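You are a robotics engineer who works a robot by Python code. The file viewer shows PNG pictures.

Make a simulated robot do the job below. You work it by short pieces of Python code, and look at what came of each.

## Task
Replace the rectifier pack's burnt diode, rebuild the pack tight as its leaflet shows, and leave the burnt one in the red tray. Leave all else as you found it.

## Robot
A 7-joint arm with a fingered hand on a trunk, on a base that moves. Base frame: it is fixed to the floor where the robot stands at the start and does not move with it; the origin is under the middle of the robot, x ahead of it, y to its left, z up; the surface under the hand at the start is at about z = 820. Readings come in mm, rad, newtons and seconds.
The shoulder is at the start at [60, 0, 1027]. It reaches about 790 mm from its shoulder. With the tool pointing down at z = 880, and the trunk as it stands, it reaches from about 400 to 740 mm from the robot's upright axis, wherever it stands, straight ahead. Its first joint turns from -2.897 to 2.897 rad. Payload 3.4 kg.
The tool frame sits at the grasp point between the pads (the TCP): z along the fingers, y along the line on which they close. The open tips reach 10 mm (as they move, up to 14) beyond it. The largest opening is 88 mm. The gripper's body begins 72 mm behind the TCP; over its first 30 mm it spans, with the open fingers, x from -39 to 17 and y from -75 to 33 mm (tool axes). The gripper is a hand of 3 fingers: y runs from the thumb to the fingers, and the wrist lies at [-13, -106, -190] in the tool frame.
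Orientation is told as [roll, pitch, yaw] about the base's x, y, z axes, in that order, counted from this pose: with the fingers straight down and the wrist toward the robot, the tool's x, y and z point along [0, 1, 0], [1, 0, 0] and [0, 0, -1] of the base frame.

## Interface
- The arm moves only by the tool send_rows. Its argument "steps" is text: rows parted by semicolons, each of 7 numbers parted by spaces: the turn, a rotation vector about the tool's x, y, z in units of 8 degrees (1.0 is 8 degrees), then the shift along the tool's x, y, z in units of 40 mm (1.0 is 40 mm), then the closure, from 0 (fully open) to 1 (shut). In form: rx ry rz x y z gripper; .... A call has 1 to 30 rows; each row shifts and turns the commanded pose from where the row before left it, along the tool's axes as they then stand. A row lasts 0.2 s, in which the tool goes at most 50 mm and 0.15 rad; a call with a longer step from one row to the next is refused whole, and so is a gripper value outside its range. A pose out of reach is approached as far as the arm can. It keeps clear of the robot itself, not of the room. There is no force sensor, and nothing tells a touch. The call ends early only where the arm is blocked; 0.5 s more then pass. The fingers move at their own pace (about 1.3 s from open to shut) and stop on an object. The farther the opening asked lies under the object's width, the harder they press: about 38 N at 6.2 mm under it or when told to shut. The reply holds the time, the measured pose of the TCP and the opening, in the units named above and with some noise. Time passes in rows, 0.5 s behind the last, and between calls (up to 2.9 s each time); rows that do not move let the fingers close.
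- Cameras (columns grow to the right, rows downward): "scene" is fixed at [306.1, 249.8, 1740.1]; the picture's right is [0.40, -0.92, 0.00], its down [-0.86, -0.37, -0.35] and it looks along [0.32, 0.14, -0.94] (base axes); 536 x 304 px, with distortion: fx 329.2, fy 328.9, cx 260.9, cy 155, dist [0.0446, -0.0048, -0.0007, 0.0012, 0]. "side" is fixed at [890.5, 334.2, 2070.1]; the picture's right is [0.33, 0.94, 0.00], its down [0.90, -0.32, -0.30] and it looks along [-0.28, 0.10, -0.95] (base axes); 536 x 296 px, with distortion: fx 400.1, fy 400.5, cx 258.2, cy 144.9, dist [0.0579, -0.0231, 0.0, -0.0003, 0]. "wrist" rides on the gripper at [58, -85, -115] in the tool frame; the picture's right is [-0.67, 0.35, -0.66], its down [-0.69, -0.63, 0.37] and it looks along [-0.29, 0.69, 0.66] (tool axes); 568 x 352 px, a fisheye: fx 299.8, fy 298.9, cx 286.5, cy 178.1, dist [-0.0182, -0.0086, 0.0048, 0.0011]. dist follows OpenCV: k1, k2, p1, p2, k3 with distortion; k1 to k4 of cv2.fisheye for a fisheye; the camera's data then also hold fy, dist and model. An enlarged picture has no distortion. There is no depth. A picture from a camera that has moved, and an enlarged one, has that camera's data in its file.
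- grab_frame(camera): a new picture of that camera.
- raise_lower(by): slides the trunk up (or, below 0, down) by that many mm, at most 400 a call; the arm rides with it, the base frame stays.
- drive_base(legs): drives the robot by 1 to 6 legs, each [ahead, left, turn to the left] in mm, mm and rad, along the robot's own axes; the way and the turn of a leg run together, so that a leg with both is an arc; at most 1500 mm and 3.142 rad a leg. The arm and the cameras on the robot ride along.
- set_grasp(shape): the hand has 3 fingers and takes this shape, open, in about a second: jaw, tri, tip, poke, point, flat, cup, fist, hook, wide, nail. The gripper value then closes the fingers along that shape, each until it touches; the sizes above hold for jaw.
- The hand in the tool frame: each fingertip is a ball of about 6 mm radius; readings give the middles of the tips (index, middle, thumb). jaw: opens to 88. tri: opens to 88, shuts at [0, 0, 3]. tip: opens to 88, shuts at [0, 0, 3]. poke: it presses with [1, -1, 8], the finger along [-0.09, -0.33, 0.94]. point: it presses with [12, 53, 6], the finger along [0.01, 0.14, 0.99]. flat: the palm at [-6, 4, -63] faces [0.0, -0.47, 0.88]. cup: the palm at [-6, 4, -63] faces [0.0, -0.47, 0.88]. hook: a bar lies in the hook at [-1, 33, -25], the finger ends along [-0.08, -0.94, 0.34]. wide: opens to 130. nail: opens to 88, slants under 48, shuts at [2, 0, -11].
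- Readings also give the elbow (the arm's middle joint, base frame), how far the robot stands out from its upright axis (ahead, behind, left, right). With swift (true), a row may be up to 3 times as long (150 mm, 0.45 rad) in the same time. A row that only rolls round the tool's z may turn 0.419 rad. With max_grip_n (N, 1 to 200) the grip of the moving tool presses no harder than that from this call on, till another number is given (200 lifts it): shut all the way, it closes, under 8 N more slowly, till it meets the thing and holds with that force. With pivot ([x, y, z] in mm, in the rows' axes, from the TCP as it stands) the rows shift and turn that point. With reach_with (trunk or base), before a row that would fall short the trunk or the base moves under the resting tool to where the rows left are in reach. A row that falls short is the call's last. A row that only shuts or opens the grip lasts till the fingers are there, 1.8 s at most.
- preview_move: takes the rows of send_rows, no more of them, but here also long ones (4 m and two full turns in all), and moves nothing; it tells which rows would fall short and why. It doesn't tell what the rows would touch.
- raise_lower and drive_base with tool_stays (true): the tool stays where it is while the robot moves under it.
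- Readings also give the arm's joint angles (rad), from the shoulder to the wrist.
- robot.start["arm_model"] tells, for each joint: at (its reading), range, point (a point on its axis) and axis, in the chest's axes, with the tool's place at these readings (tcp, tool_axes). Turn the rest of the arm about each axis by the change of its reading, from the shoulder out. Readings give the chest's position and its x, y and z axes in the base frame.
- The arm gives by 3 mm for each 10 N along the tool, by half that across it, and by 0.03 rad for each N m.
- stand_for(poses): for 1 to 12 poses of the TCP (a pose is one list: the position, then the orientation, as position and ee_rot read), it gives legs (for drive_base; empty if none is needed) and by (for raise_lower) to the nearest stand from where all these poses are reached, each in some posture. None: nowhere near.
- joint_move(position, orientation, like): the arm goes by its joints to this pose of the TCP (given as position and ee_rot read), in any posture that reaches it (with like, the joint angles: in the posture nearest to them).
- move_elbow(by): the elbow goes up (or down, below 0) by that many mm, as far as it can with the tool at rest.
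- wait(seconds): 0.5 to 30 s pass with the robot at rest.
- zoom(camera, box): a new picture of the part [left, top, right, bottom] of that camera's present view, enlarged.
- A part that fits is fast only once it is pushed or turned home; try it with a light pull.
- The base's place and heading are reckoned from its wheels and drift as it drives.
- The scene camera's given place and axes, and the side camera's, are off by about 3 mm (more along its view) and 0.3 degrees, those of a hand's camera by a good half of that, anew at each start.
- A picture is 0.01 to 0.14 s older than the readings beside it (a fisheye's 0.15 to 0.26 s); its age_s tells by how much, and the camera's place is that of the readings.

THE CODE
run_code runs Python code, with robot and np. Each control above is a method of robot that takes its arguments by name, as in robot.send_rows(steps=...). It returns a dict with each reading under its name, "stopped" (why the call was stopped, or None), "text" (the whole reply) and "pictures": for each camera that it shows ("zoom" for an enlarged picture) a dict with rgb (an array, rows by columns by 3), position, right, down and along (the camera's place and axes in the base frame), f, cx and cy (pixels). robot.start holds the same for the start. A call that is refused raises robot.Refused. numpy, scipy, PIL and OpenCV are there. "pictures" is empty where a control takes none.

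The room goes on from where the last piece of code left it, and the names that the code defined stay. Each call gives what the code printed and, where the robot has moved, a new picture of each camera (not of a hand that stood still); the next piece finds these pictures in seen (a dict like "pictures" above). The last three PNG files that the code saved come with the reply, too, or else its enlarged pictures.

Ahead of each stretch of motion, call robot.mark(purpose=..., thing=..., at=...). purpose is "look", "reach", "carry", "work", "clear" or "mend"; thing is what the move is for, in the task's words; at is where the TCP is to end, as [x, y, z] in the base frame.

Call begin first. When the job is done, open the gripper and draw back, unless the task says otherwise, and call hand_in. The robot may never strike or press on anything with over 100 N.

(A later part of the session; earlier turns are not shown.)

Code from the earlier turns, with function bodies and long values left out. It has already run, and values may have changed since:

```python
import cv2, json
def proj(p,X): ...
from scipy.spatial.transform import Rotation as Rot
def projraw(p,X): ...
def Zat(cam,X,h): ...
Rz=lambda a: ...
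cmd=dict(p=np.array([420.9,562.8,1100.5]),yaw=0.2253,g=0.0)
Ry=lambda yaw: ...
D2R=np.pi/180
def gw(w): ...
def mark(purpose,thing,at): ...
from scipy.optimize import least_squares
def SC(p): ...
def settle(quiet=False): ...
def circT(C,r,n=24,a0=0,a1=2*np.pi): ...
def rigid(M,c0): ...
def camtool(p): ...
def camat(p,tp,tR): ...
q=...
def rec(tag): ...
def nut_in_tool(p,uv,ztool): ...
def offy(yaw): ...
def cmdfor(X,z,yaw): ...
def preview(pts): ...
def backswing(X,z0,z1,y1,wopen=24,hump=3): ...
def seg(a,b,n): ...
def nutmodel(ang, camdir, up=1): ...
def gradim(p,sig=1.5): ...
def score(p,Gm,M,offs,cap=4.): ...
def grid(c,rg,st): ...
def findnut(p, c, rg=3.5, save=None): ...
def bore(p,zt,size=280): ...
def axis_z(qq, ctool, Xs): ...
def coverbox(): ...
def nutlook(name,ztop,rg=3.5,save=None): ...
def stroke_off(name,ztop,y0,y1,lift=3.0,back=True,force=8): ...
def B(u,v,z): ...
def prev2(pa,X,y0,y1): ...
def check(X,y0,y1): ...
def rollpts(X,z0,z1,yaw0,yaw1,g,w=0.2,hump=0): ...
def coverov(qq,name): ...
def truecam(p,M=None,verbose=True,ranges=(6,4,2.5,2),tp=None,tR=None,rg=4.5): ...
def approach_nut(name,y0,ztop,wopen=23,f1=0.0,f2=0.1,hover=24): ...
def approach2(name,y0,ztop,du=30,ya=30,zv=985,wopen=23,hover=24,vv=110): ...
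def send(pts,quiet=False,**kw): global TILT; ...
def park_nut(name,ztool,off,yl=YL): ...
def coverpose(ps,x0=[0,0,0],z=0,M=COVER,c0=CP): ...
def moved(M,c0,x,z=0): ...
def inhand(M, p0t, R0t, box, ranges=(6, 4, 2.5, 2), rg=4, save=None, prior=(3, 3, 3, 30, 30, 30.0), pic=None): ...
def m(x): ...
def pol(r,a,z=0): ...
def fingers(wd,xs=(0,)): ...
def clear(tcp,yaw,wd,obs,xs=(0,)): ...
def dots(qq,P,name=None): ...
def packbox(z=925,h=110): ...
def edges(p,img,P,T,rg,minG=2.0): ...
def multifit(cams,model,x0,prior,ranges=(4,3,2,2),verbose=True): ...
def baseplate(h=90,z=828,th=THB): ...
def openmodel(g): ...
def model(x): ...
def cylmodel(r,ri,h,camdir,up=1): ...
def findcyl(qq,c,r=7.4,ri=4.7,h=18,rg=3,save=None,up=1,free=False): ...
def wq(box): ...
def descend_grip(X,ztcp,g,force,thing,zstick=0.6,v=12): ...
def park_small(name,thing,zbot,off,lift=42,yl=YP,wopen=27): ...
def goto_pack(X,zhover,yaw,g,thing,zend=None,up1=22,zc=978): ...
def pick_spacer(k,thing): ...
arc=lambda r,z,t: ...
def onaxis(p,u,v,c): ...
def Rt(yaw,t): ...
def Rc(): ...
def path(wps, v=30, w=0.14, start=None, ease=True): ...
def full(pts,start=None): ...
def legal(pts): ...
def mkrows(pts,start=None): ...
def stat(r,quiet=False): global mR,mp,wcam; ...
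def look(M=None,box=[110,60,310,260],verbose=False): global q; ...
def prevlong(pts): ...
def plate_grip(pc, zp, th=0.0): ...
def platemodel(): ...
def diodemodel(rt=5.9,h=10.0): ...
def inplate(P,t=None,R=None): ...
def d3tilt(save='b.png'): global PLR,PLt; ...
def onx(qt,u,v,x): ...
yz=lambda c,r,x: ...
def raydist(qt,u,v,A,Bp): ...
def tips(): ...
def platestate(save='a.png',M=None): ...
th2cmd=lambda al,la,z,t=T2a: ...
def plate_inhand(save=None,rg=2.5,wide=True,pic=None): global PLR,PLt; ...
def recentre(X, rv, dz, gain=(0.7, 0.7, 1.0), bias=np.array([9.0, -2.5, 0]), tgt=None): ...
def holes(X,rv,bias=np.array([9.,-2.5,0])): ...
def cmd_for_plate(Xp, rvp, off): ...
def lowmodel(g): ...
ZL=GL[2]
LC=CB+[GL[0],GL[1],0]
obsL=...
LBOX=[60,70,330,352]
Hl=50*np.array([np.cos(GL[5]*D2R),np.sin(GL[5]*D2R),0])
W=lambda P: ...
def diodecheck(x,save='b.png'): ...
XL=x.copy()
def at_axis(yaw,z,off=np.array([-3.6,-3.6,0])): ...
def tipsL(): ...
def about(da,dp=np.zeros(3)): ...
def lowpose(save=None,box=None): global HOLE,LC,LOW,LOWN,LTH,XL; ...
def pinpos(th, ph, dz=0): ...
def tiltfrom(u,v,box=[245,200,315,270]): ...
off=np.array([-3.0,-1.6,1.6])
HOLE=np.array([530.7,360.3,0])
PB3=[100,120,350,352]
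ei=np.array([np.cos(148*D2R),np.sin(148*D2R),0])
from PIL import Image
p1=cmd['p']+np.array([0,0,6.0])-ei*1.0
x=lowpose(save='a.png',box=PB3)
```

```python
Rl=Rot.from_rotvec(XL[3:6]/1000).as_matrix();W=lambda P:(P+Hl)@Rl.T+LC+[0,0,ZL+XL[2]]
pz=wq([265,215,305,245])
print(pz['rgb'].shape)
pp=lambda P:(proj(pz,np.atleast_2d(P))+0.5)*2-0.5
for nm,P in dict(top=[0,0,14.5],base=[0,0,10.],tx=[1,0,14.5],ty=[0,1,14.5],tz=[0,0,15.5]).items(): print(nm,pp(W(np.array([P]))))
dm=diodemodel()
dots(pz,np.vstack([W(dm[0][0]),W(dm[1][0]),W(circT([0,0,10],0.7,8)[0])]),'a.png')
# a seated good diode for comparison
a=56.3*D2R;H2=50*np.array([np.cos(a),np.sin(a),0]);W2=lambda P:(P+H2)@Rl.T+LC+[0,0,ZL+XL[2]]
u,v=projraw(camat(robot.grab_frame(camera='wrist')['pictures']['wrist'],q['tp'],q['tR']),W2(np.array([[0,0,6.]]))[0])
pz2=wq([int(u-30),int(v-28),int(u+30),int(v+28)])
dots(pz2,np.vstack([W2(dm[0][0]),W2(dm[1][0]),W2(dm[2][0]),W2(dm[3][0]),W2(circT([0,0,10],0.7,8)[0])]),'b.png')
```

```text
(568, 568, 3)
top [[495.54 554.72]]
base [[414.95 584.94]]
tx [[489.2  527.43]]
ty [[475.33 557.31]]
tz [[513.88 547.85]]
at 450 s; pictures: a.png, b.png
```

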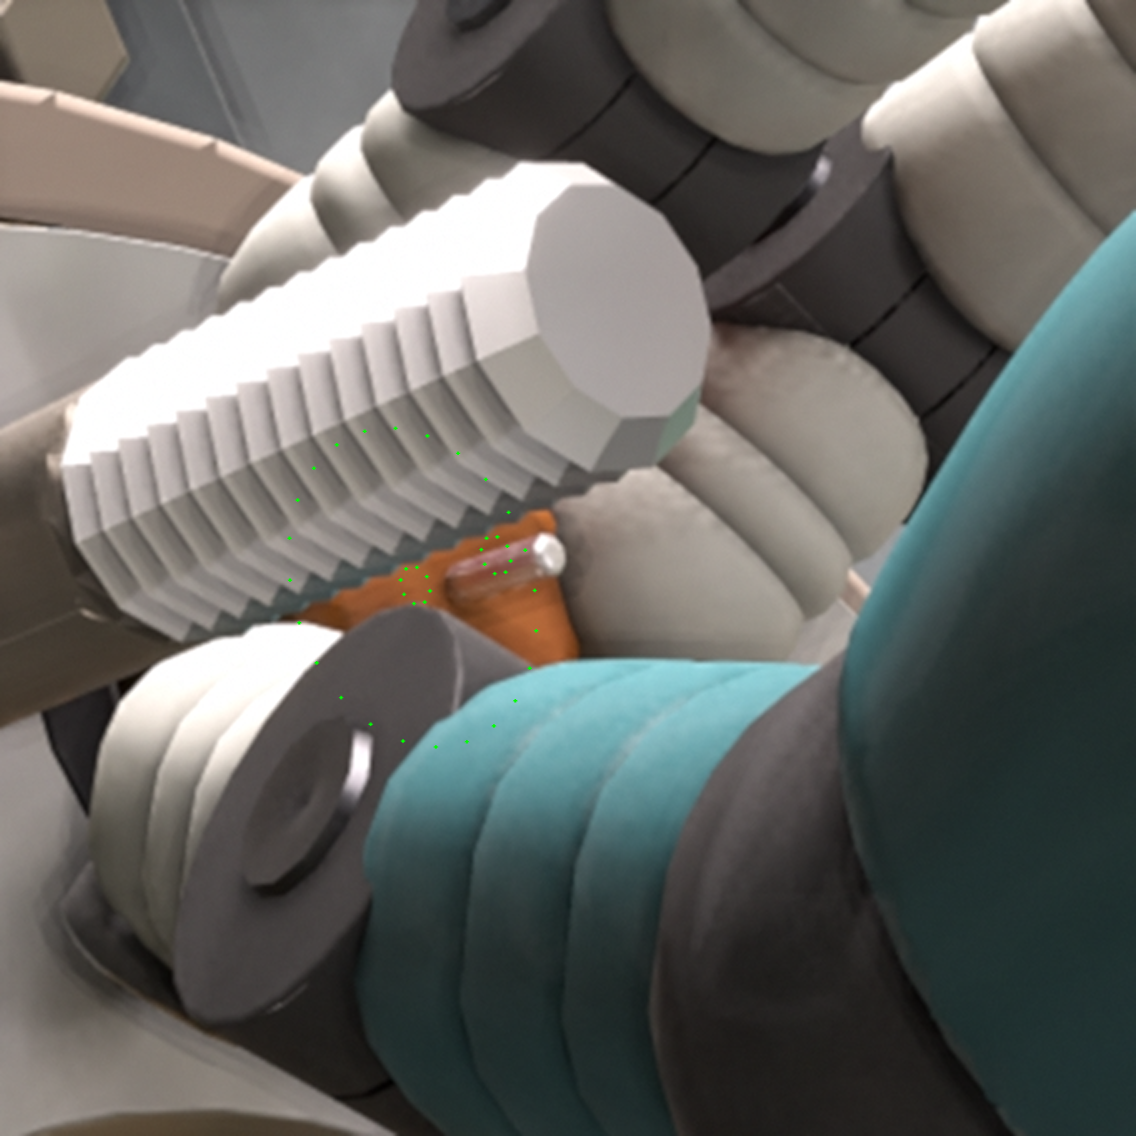

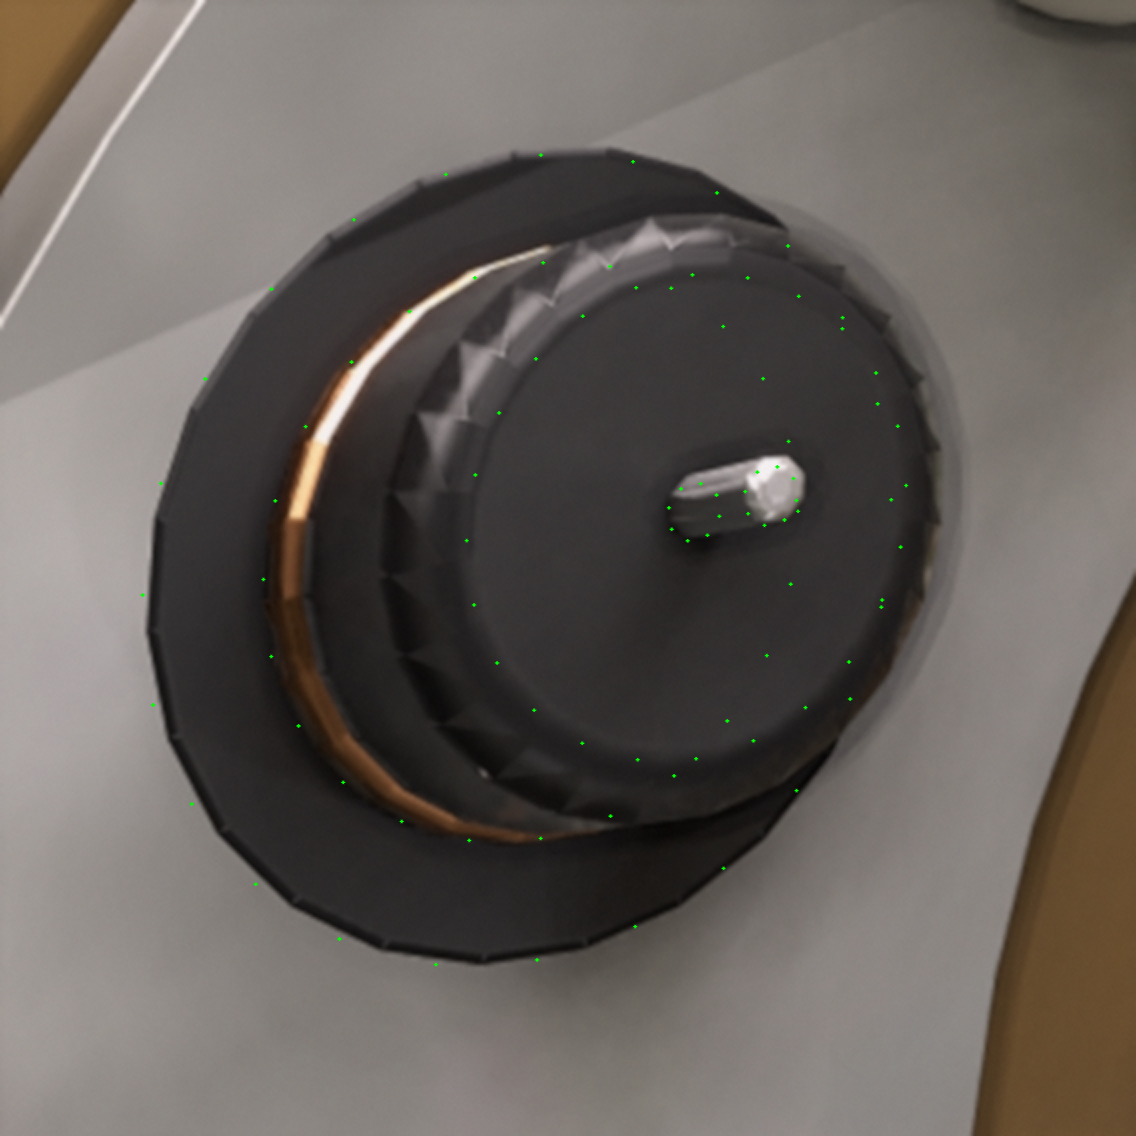

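```python
def lean(az,a,dp=np.zeros(3),piv=np.array([-0.25,2.36,13.5])):
    w=a*np.array([np.cos((az+90)*D2R),np.sin((az+90)*D2R),0]);wt=Ry(cmd['yaw']).T@w
    t=cmd['t']+wt[:2];return cmd['p']+Rc()@piv-Rt(cmd['yaw'],t)@piv+dp,t
azv=lambda a:np.array([np.cos(a*D2R),np.sin(a*D2R),0])
p1,t1=lean(85,0.05,azv(85)*1.8+[0,0,0.7])
print(p1,t1)
mark('work','burnt diode',p1)
send(path([(p1,None,None,None,t1)],v=1.0,w=0.02),max_grip_n=10);settle()
x=lowpose(save='a.png',box=PB3)
diodecheck(x,'b.png')
```

```text
[531.86 367.49 903.86] [-0.05 -0.04]
t 451.6 cmd [531.86 367.49 903.86] -46.0 [-2.9 -2.2] err [-2.56 -4.13 -0.1 ] mrad [ 0.  -1.5  1.8] w 8.9 [[5.9, 10.1, 4.6], [-9.6, 10.3, 2.7], [-0.3, -9.6, 2.7]] q [ 0.44  0.38  0.71  1.98 -1.16  1.03  1.96] trunk 90.0
t 452.1 cmd [531.86 367.49 903.86] -46.0 [-2.9 -2.2] err [-2.55 -4.17 -0.15] mrad [-0.4 -1.5  2. ] w 8.9 [[5.9, 10.1, 4.6], [-9.6, 10.3, 2.7], [-0.3, -9.6, 2.7]] q [ 0.44  0.38  0.71  1.98 -1.16  1.03  1.96] trunk 90.0
true-cmd [-2.81 -4.03  0.74] mrad [-0.4  1.9 -3.2] n 80
plate [ -0.97  -0.15   1.36  -8.48 -25.36  -1.95] 120
hole [530.59 360.38 892.73] in tool [-0.55  2.7  12.05]
L hole-stud [-0.8 -0.1] rise 0.4 | M hole-stud [-0.8 -0.3] rise 2.3 | R hole-stud [-1.  -0.2] rise 1.7 |
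at 452 s; pictures: scene, wrist, side, a.png, b.png
```

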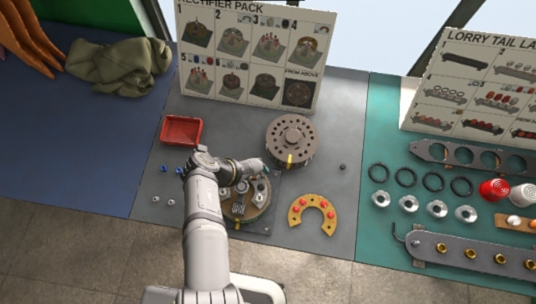

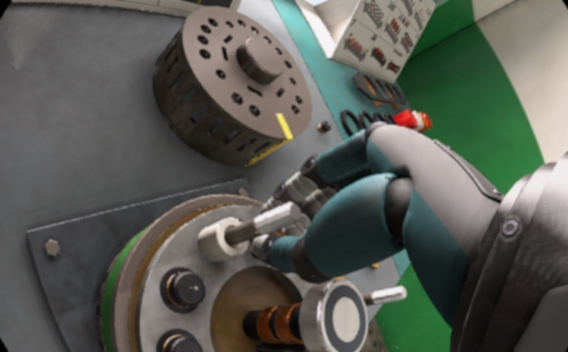

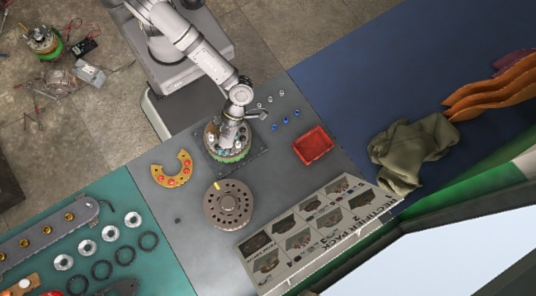

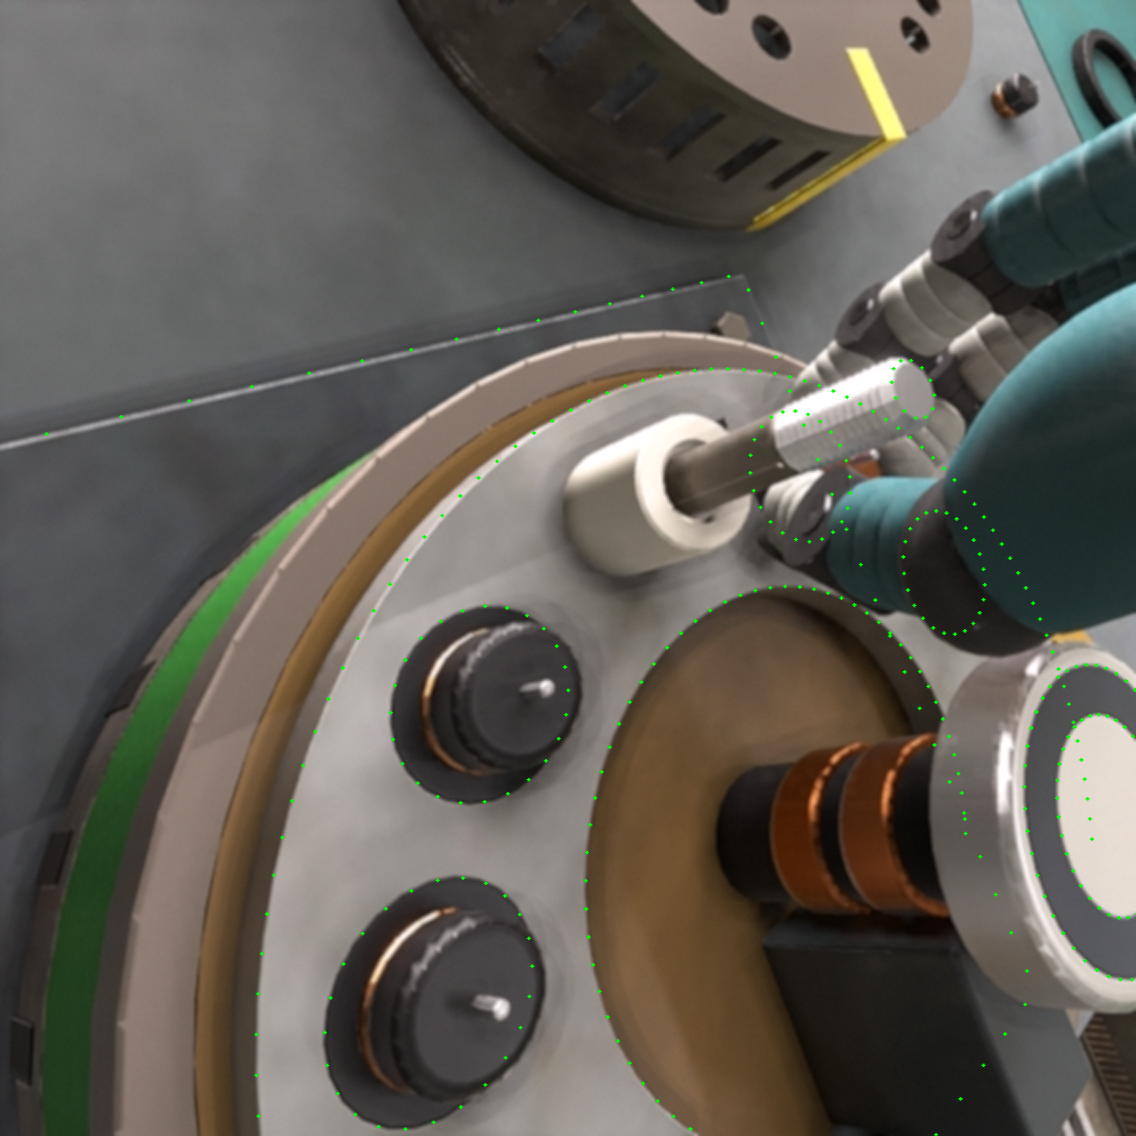

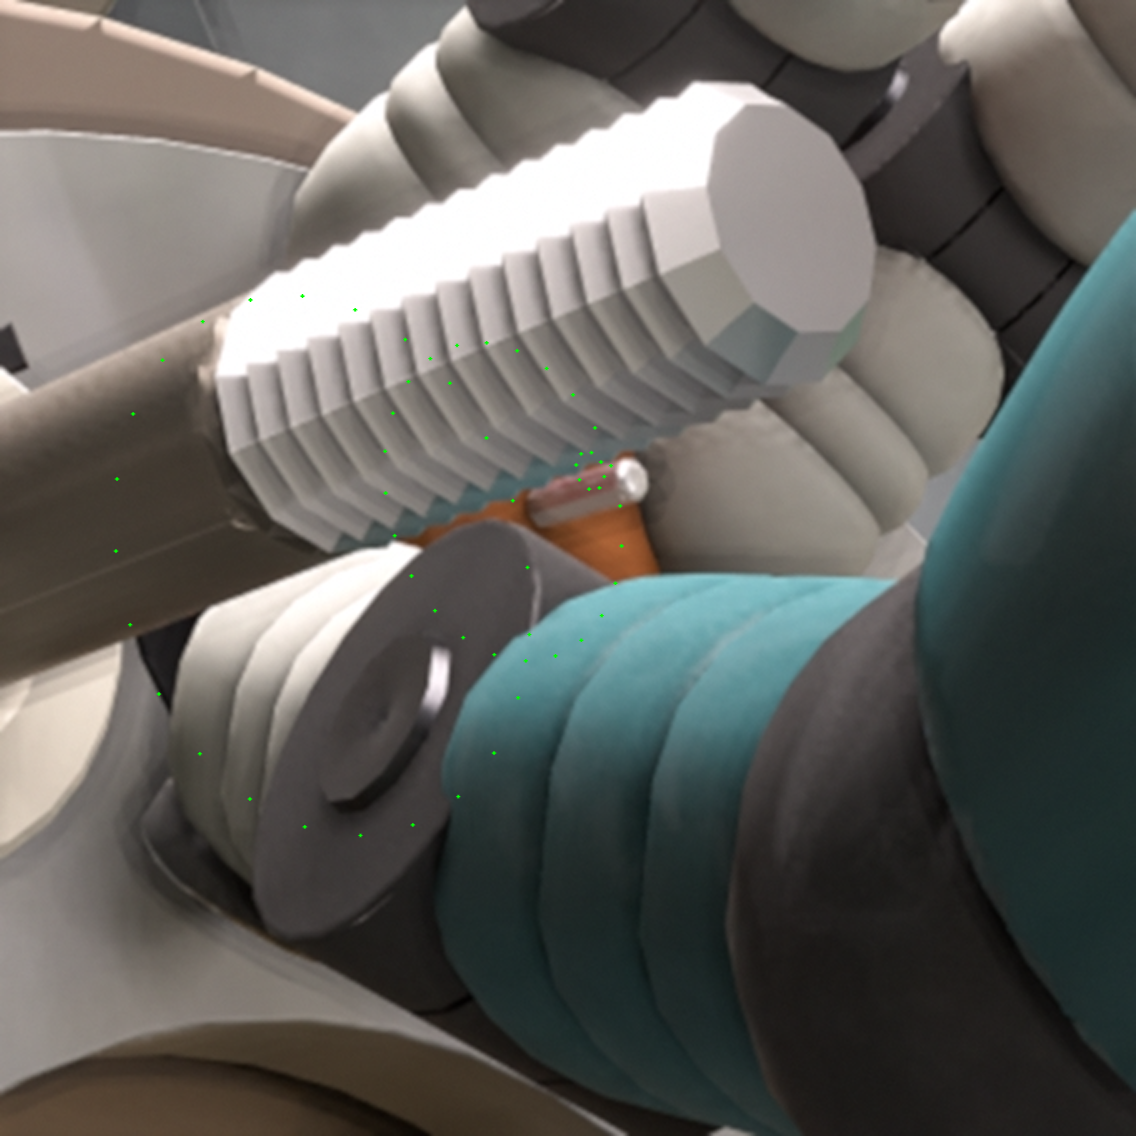

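```python
def clear2(tp,tR,wd,obs,xs=(5,-9)):
    F=fingers(wd,xs);P=F[:,:3]@tR.T+tp;out={}
    for nm,c,rad,top in obs:
        dr=np.hypot(*(P[:,:2]-c[:2]).T)-rad;dz=P[:,2]-top
        d=np.where((dr>0)&(dz>0),np.hypot(dr,dz),np.maximum(dr,dz))-F[:,3]
        if d.min()<15: out[nm]=round(float(d.min()),1)
    return out
print(clear2(q['tp'],q['tR'],9,obsL))
for yw in (-46,-40):
  for a in (0.05,0.075,0.1):
    p1,t1=lean(58,a,azv(20)*1.2)
    print(yw,a,clear2(p1+q['tp']-cmd['p'],Rt(yw*D2R,t1),9,obsL))
pw=Zat('side',np.array([520,375,930.]),22);Image.fromarray(pw['rgb']).resize((1072,int(1072*pw['rgb'].shape[0]/pw['rgb'].shape[1]))).save('a.png')
pw=Zat('scene',np.array([520,375,930.]),22);Image.fromarray(pw['rgb']).resize((1072,int(1072*pw['rgb'].shape[0]/pw['rgb'].shape[1]))).save('b.png')
```

```text
{'bearing': 1.1, 'studM': 6.6, 'whiteM': 4.7, 'd4': 11.3}
-46 0.05 {'bearing': 4.4, 'studM': 3.5, 'whiteM': 2.8, 'd4': 13.0}
-46 0.075 {'bearing': 5.5, 'studM': 2.5, 'whiteM': 2.2, 'd4': 13.4}
-46 0.1 {'bearing': 6.6, 'studM': 1.6, 'whiteM': 1.6, 'd4': 13.7}
-40 0.05 {'bearing': 1.3, 'studM': 6.5, 'whiteM': 4.5, 'd4': 14.3}
-40 0.075 {'bearing': 2.3, 'studM': 5.5, 'whiteM': 3.9, 'd4': 14.6}
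-40 0.1 {'bearing': 3.4, 'studM': 4.6, 'whiteM': 3.3, 'd4': 14.9}
at 452 s; pictures: a.png, b.png
```

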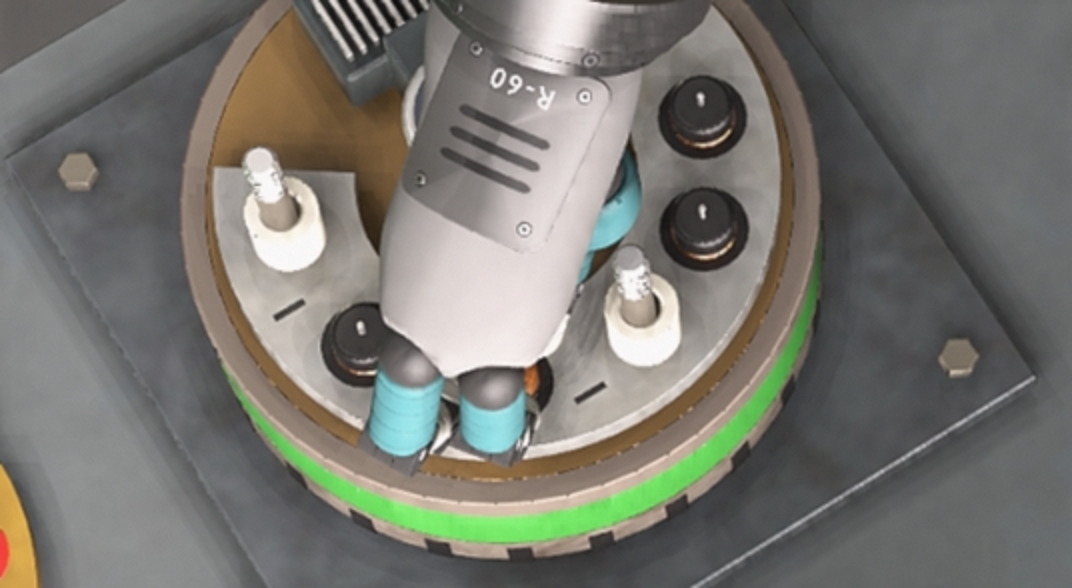

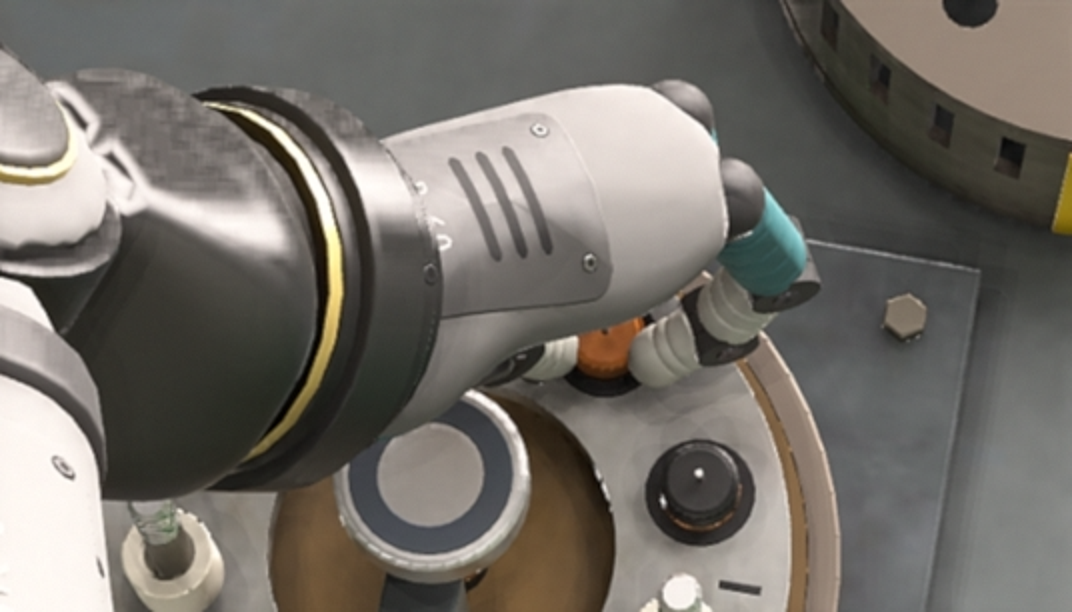

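```python
def repose(yaw,az,a,dp=np.zeros(3),piv=np.array([-0.5,2.6,13.5])):
    R0=Rc();w=a*azv(az+90)
    R1=Rot.from_rotvec(w).as_matrix()@Rz(yaw*D2R-cmd['yaw'])@R0
    so=least_squares(lambda z:Rot.from_matrix(Rt(z[0],z[1:]).T@R1).as_rotvec(),np.r_[yaw*D2R,cmd['t']])
    return cmd['p']+R0@piv-R1@piv+dp,so.x[0],so.x[1:]
print(Rz(0.1))
p1,y1,t1=repose(-41,58,0.08,azv(25)*1.8)
print(p1,y1/D2R,t1,clear2(p1+q['tp']-cmd['p'],Rt(y1,t1),9,obsL))
mark('work','burnt diode',p1)
send(path([(p1,y1,None,None,t1)],v=1.0,w=0.025),max_grip_n=10);settle()
x=lowpose(save='a.png',box=PB3)
diodecheck(x,'b.png')
pw=Zat('scene',np.array([525,365,900.]),16);Image.fromarray(pw['rgb']).resize((1072,int(1072*pw['rgb'].shape[0]/pw['rgb'].shape[1]))).save('c.png')
```

```text
[[ 1.  -0.1  0. ]
 [ 0.1  1.   0. ]
 [ 0.   0.   1. ]]
[533.79 369.   903.7 ] -40.899590992479006 [-0.06 -0.12] {'bearing': 3.5, 'studM': 4.4, 'whiteM': 3.3, 'd4': 14.7}
t 453.6 cmd [533.79 369.   903.7 ] -40.9 [-3.6 -6.7] err [-1.93 -4.82  0.63] mrad [-1.6 -1.  -4.9] w 8.8 [[5.9, 10.4, 3.0], [-8.8, 9.3, 1.6], [0.4, -10.3, 2.1]] q [ 0.42  0.4   0.71  1.96 -1.18  1.07  1.86] trunk 90.0
t 454.1 cmd [533.79 369.   903.7 ] -40.9 [-3.6 -6.7] err [-1.71 -4.77  0.72] mrad [-2.5 -0.9 -2.8] w 8.8 [[5.9, 10.4, 3.0], [-8.8, 9.3, 1.6], [0.4, -10.3, 2.1]] q [ 0.42  0.4   0.71  1.96 -1.18  1.07  1.86] trunk 90.0
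true-cmd [-3.   -4.22  0.82] mrad [-0.4  4.6 -5.3] n 84
plate [ -0.08   0.32   2.2  -32.22  -6.97  10.23] 133
hole [531.65 361.44 892.99] in tool [-0.54  2.15 11.83]
L hole-stud [-0.5 -0.1] rise 0.6 | M hole-stud [-0.3  0.7] rise 1.9 | R hole-stud [0.4 0.2] rise 3.8 |
at 454 s; pictures: scene, wrist, side, a.png, b.png, c.png
```

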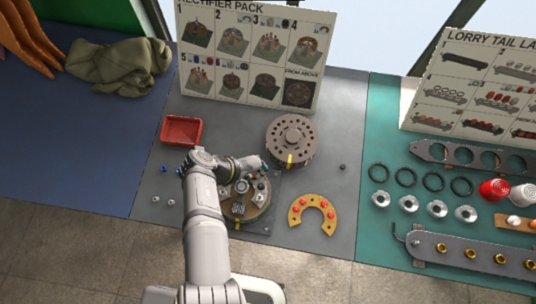

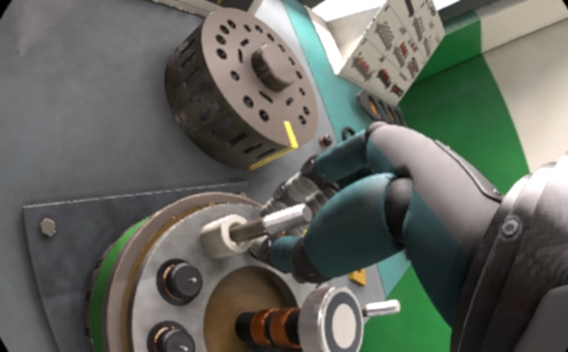

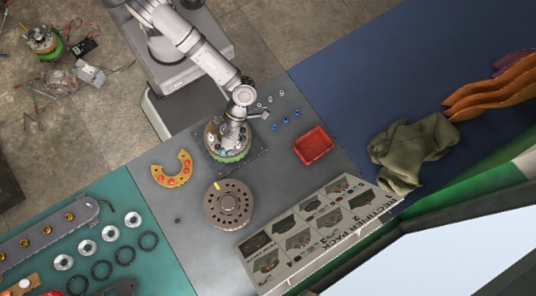

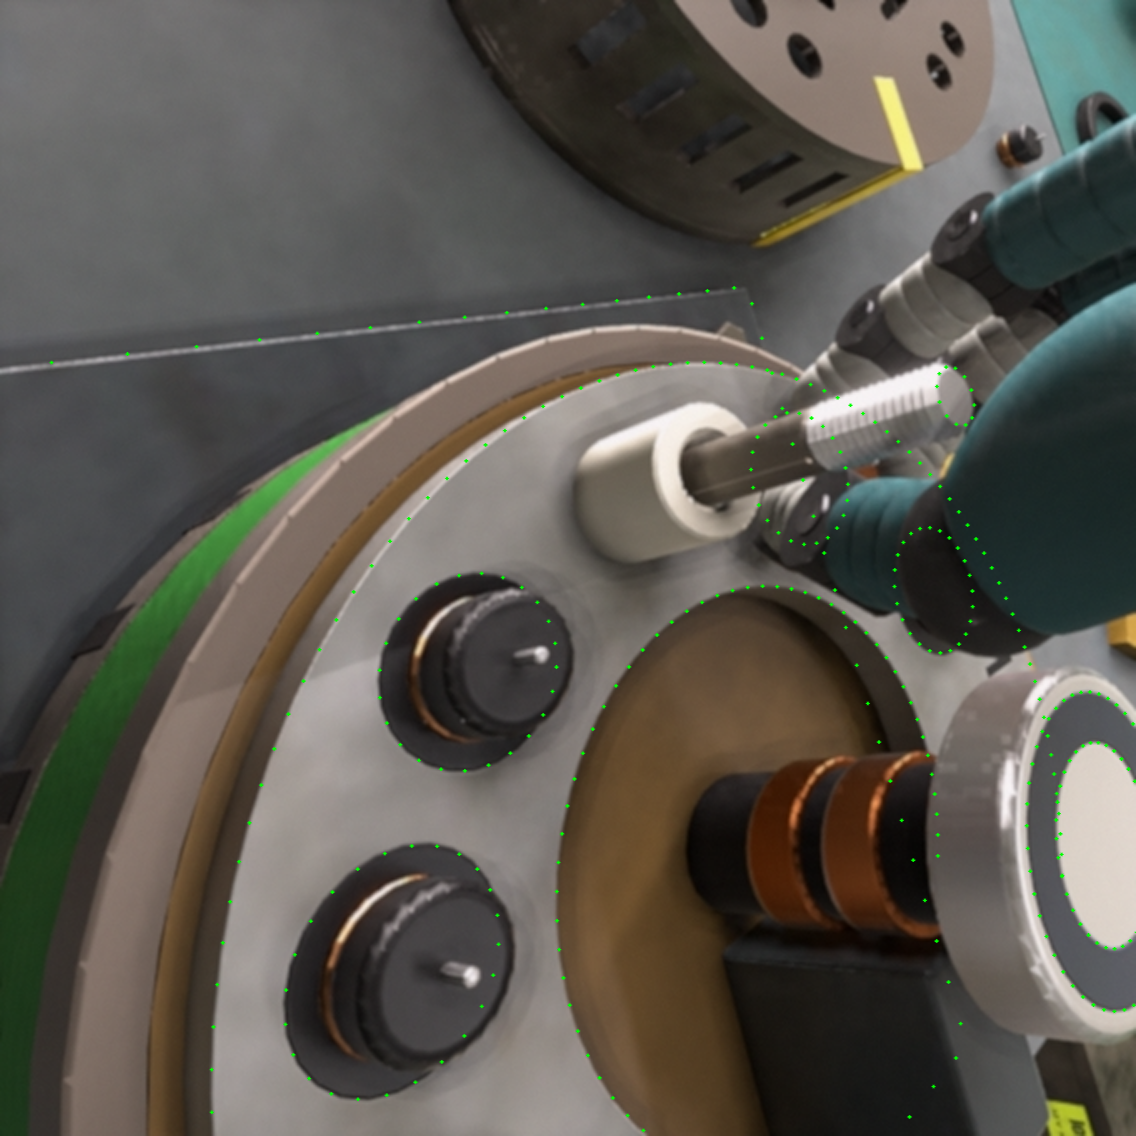

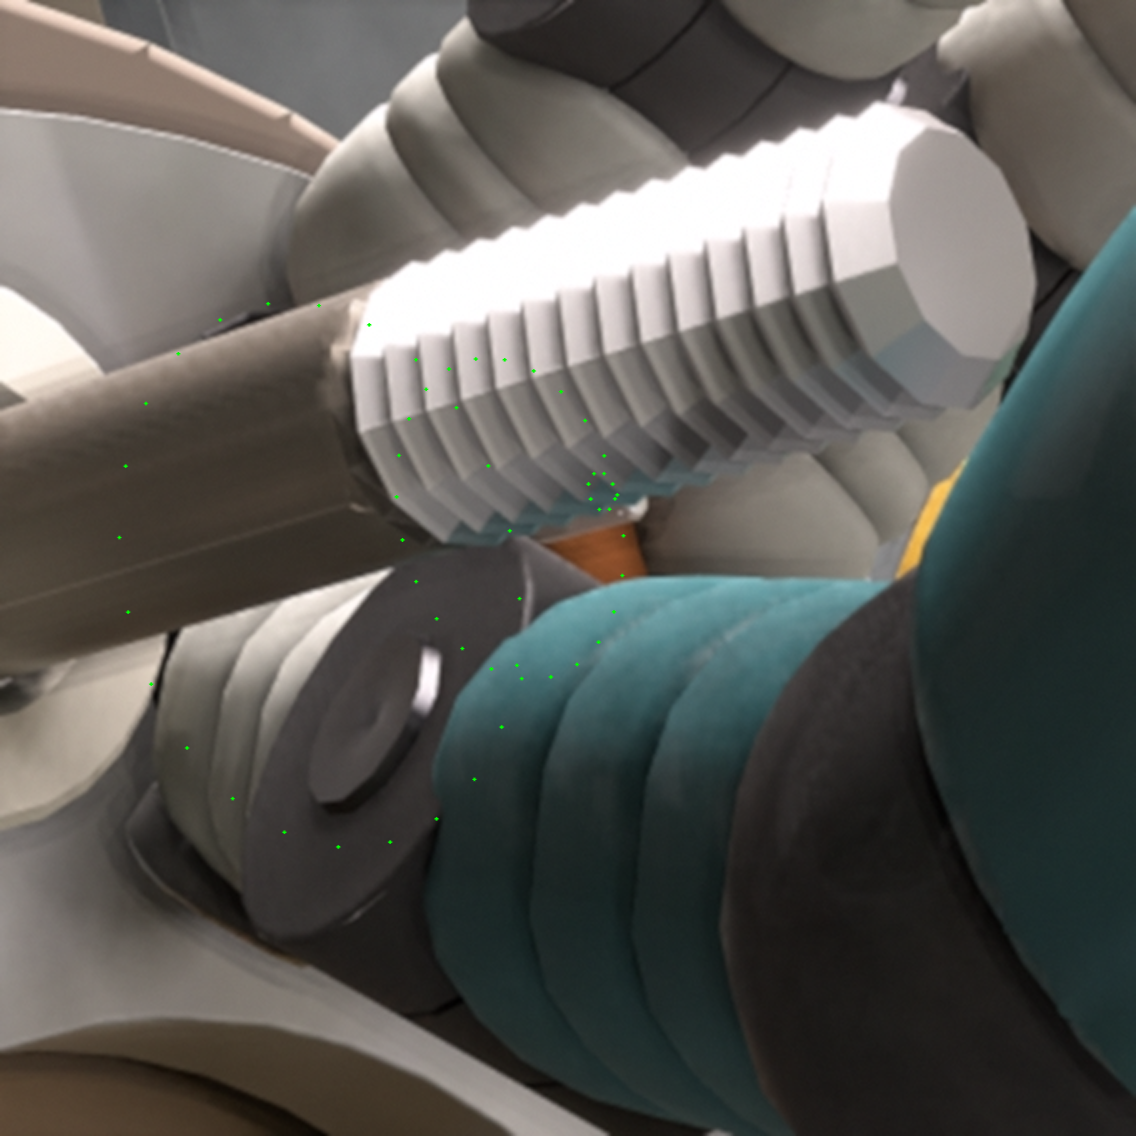

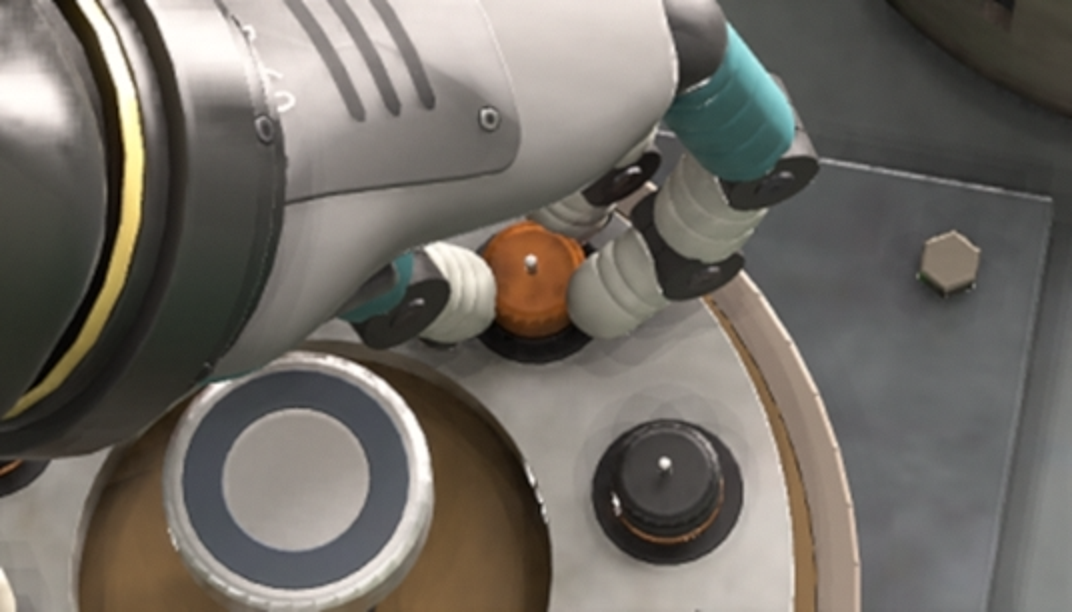

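```python
def both(box=[245,200,315,270]):
    global pz,psn,W
    Rl=Rot.from_rotvec(XL[3:6]/1000).as_matrix();W=lambda P:(P+Hl)@Rl.T+LC+[0,0,ZL+XL[2]]
    pz=wq(box);psn=SC(Zat('scene',np.array([525,355,900.]),14))
    dm=diodemodel();a=-55*D2R;H4=50*np.array([np.cos(a),np.sin(a),0])-Hl
    P=np.vstack([dm[0][0],dm[1][0],dm[3][0]])
    im=cv2.resize(psn['rgb'],None,fx=2,fy=2,interpolation=cv2.INTER_CUBIC)
    dots(psn,np.vstack([W(P),W(P+H4)]),'a.png')
    for nm,pp_ in (('scene',psn),('wrist',pz)):
        f=lambda P:((proj(pp_,W(np.atleast_2d(P)))+0.5)*2-0.5)[0]
        t0=f([0,0,14.5]);print(nm,'top',t0.round(1),'dx',(f([1,0,14.5])-t0).round(1),'dy',(f([0,1,14.5])-t0).round(1),'dz',(f([0,0,15.5])-t0).round(1),'d4',f(H4+[0,0,14.5]).round(1))
both()
```

```text
scene top [466.6 210.3] dx [ 3.3 -7.4] dy [-7.7 -3. ] dz [-0.4 -2.5] d4 [619.2 442.7]
wrist top [601.3 490.9] dx [ -4.2 -27.6] dy [-18.9   0.1] dz [20.2 -5.7] d4 [1155.4  981.8]
at 454 s; pictures: a.png
```

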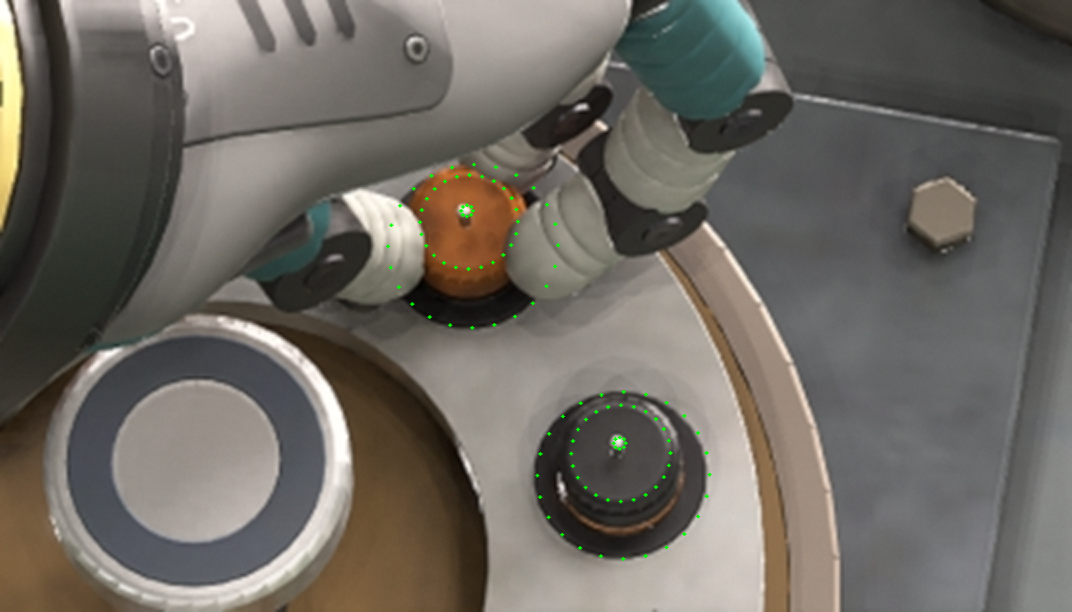

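```python
PIVD=np.array([-0.54,2.15,13.0])
XD=cmd['p']+Rc()@PIVD
def atpiv(yaw,t,dz=0,dxy=np.zeros(3)): 
    t=np.array(t,float);return (XD+[0,0,dz]+dxy-Rt(yaw*D2R,t)@PIVD,yaw*D2R,None,None,t)
A_=(-41,(-0.063,-0.117));B_=(-48,(-0.04,0.01))
sh=np.array([-0.6,-1.5,0])
wps=[atpiv(*B_,0.3,sh),atpiv(*A_,0.7),atpiv(*B_,1.1,sh),atpiv(-44.5,(-0.05,-0.055),1.4,sh*0.3)]
for w_ in wps: print(w_[0],clear2(w_[0]+[-3,-3.2,0.7],Rt(w_[1],w_[4]),9,obsL))
mark('work','burnt diode',wps[-1][0])
pts=[];c=dict(cmd)
for w_ in wps:
    s_=path([w_],v=3,w=0.05,start=c);pts+=s_;c=dict(p=s_[-1][0],yaw=s_[-1][1],g=s_[-1][2],t=s_[-1][3])
print(len(pts))
send(pts,max_grip_n=10);settle()
x=lowpose(box=PB3)
diodecheck(x,'b.png');both()
```

```text
[532.61 366.28 904.22] {'bearing': 0.8, 'studM': 7.1, 'whiteM': 4.8, 'd4': 11.2}
[533.8 369.  904.4] {'bearing': 3.8, 'studM': 4.3, 'whiteM': 2.9}
[532.61 366.28 905.02] {'bearing': 0.9, 'studM': 7.1, 'whiteM': 5.1, 'd4': 11.3}
[533.39 367.92 905.24] {'bearing': 2.8, 'studM': 5.2, 'whiteM': 3.9, 'd4': 13.7}
18
t 458.0 cmd [533.39 367.92 905.24] -44.5 [-2.9 -3.2] err [-2.51 -3.33  1.04] mrad [ 4.2 -0.7 -3.4] w 10.8 [[5.4, 10.3, 3.2], [-8.8, 9.3, 1.6], [1.1, -11.4, 2.4]] q [ 0.46  0.39  0.73  1.97 -1.16  1.04  1.92] trunk 90.0
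t 458.5 cmd [533.39 367.92 905.24] -44.5 [-2.9 -3.2] err [-2.52 -3.26  1.08] mrad [ 3.7 -0.2 -2.2] w 10.9 [[4.2, 9.6, 3.6], [-8.8, 9.3, 1.6], [1.1, -11.4, 2.4]] q [ 0.46  0.39  0.73  1.97 -1.16  1.04  1.92] trunk 90.0
true-cmd [-2.78 -3.84  1.59] mrad [ 2.7  4.8 -4.9] n 86
plate [ -0.58   0.3    3.   -40.95 -39.04   0.32] 128
hole [530.98 360.98 895.46] in tool [-1.3   1.93 11.57]
L hole-stud [-0.4  0.1] rise 0.3 | M hole-stud [-0.5  0.2] rise 4.0 | R hole-stud [-0.4  0.2] rise 4.9 | 
scene top [464.9 213.8] dx [ 3.3 -7.5] dy [-7.7 -3.1] dz [-0.6 -2.3] d4 [615.6 449.4]
wrist top [600.2 508.5] dx [ -5.2 -27.7] dy [-20.    2.1] dz [19.  -5.6] d4 [1200.4  951.7]
at 459 s; pictures: scene, wrist, side, b.png, a.png
```

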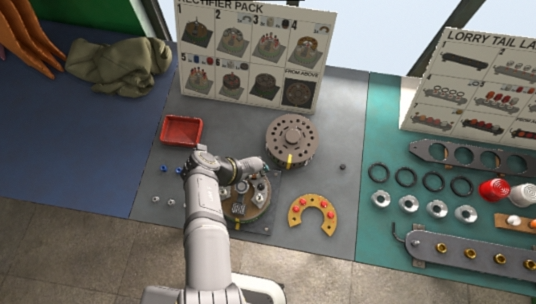

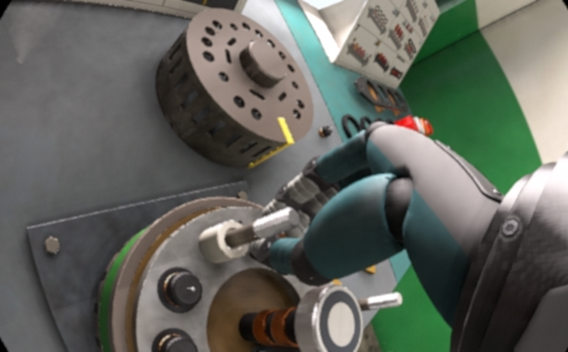

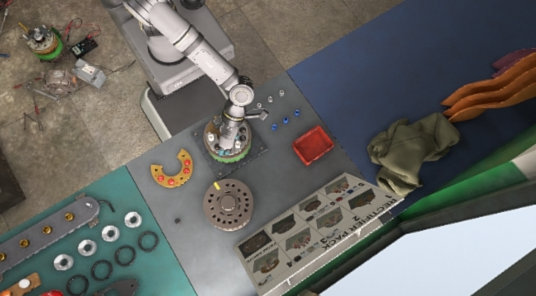

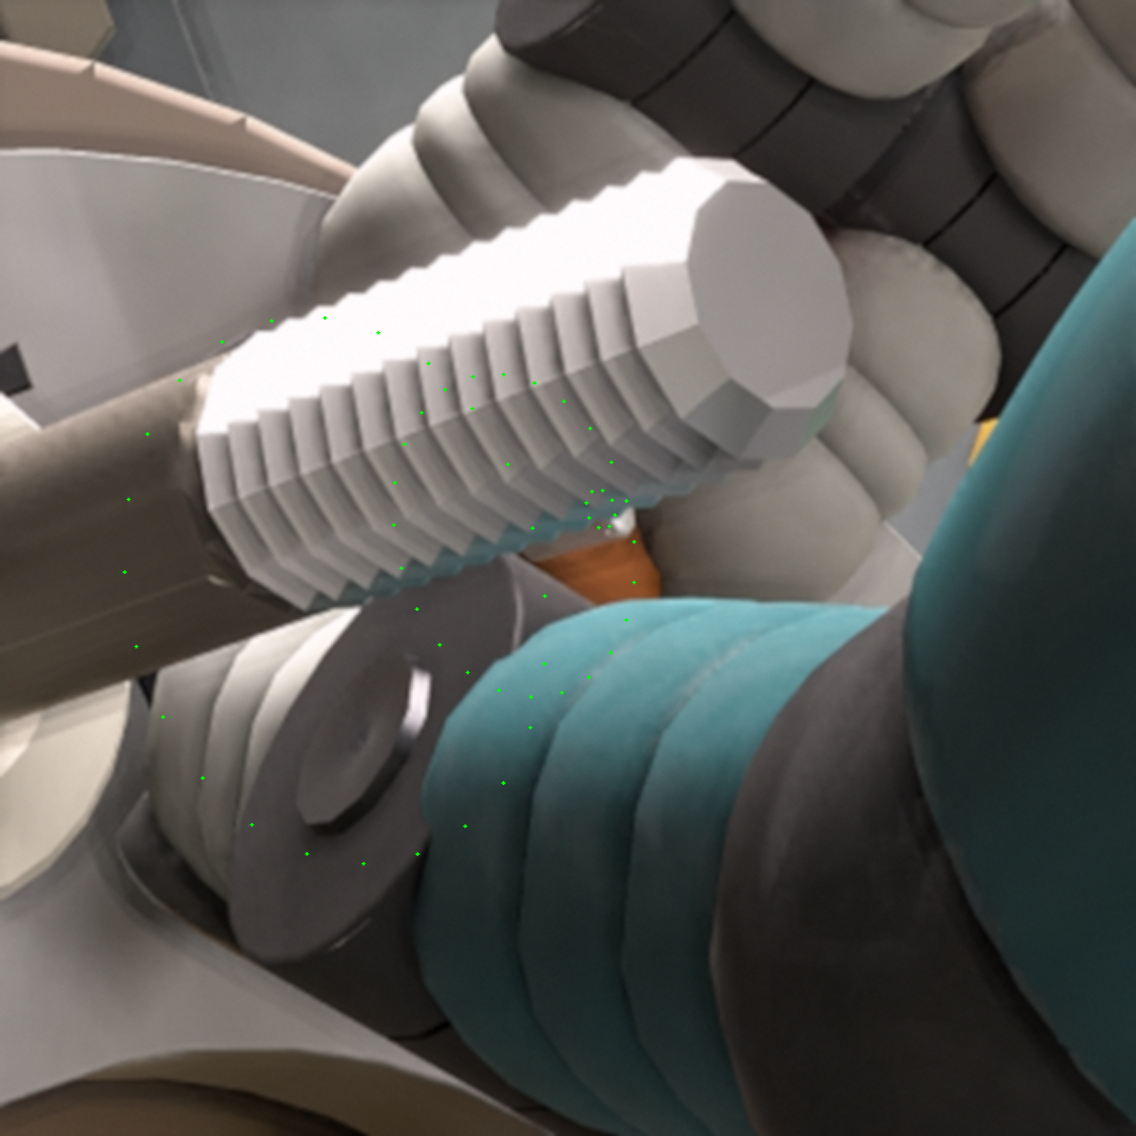

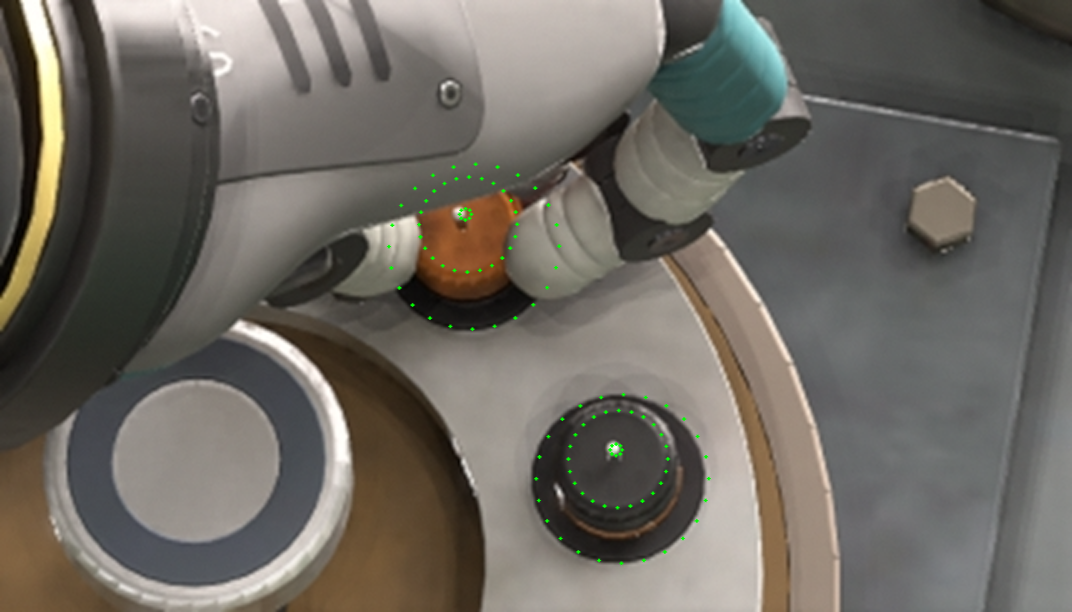

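```python
p1,y1,t1=repose(-44.5,-25,0.09,azv(-20)*1.8,piv=PIVD)
print(p1,t1,clear2(p1+q['tp']-cmd['p'],Rt(y1,t1),9,obsL))
mark('work','burnt diode',p1)
send(path([(p1,y1,None,None,t1)],v=1.0,w=0.015),max_grip_n=10);settle()
x=lowpose(box=PB3)
diodecheck(x,'b.png');both()
```

```text
[536.14 366.81 905.39] [ 0.03 -0.08] {'bearing': 7.7, 'studM': 1.4, 'whiteM': 5.1, 'd4': 14.9}
t 460.4 cmd [536.14 366.81 905.39] -44.3 [ 2.  -4.9] err [-3.27 -2.61  0.93] mrad [-1.5 -4.  -2.5] w 10.6 [[4.2, 9.8, 2.9], [-8.8, 9.3, 1.6], [1.4, -12.6, 2.1]] q [ 0.48  0.42  0.74  1.91 -1.07  1.06  1.8 ] trunk 90.0
t 460.9 cmd [536.14 366.81 905.39] -44.3 [ 2.  -4.9] err [-3.39 -2.61  0.63] mrad [-1.5 -4.  -2.7] w 10.6 [[5.1, 8.8, 3.3], [-8.8, 9.3, 1.6], [1.4, -12.6, 2.1]] q [ 0.48  0.42  0.74  1.91 -1.07  1.06  1.8 ] trunk 90.0
true-cmd [-3.58 -3.15  1.37] mrad [-3.5 -0.6 -5.4] n 101
plate [ -0.06  -0.12   3.04 -37.78 -23.6    9.71] 139
hole [531.65 361.   894.7 ] in tool [-1.48  1.61 12.18]
L hole-stud [-0.4 -0.6] rise 0.8 | M hole-stud [-0.2  0.2] rise 3.3 | R hole-stud [ 0.5 -0.3] rise 4.8 | 
scene top [468.2 209.1] dx [ 3.3 -7.5] dy [-7.7 -3. ] dz [-0.5 -2.4] d4 [621.1 442.4]
wrist top [584.9 548.4] dx [ -4.2 -28.1] dy [-20.6   2.6] dz [18.7 -3.7] d4 [1181.7  982.9]
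at 461 s; pictures: scene, wrist, side, b.png, a.png
```

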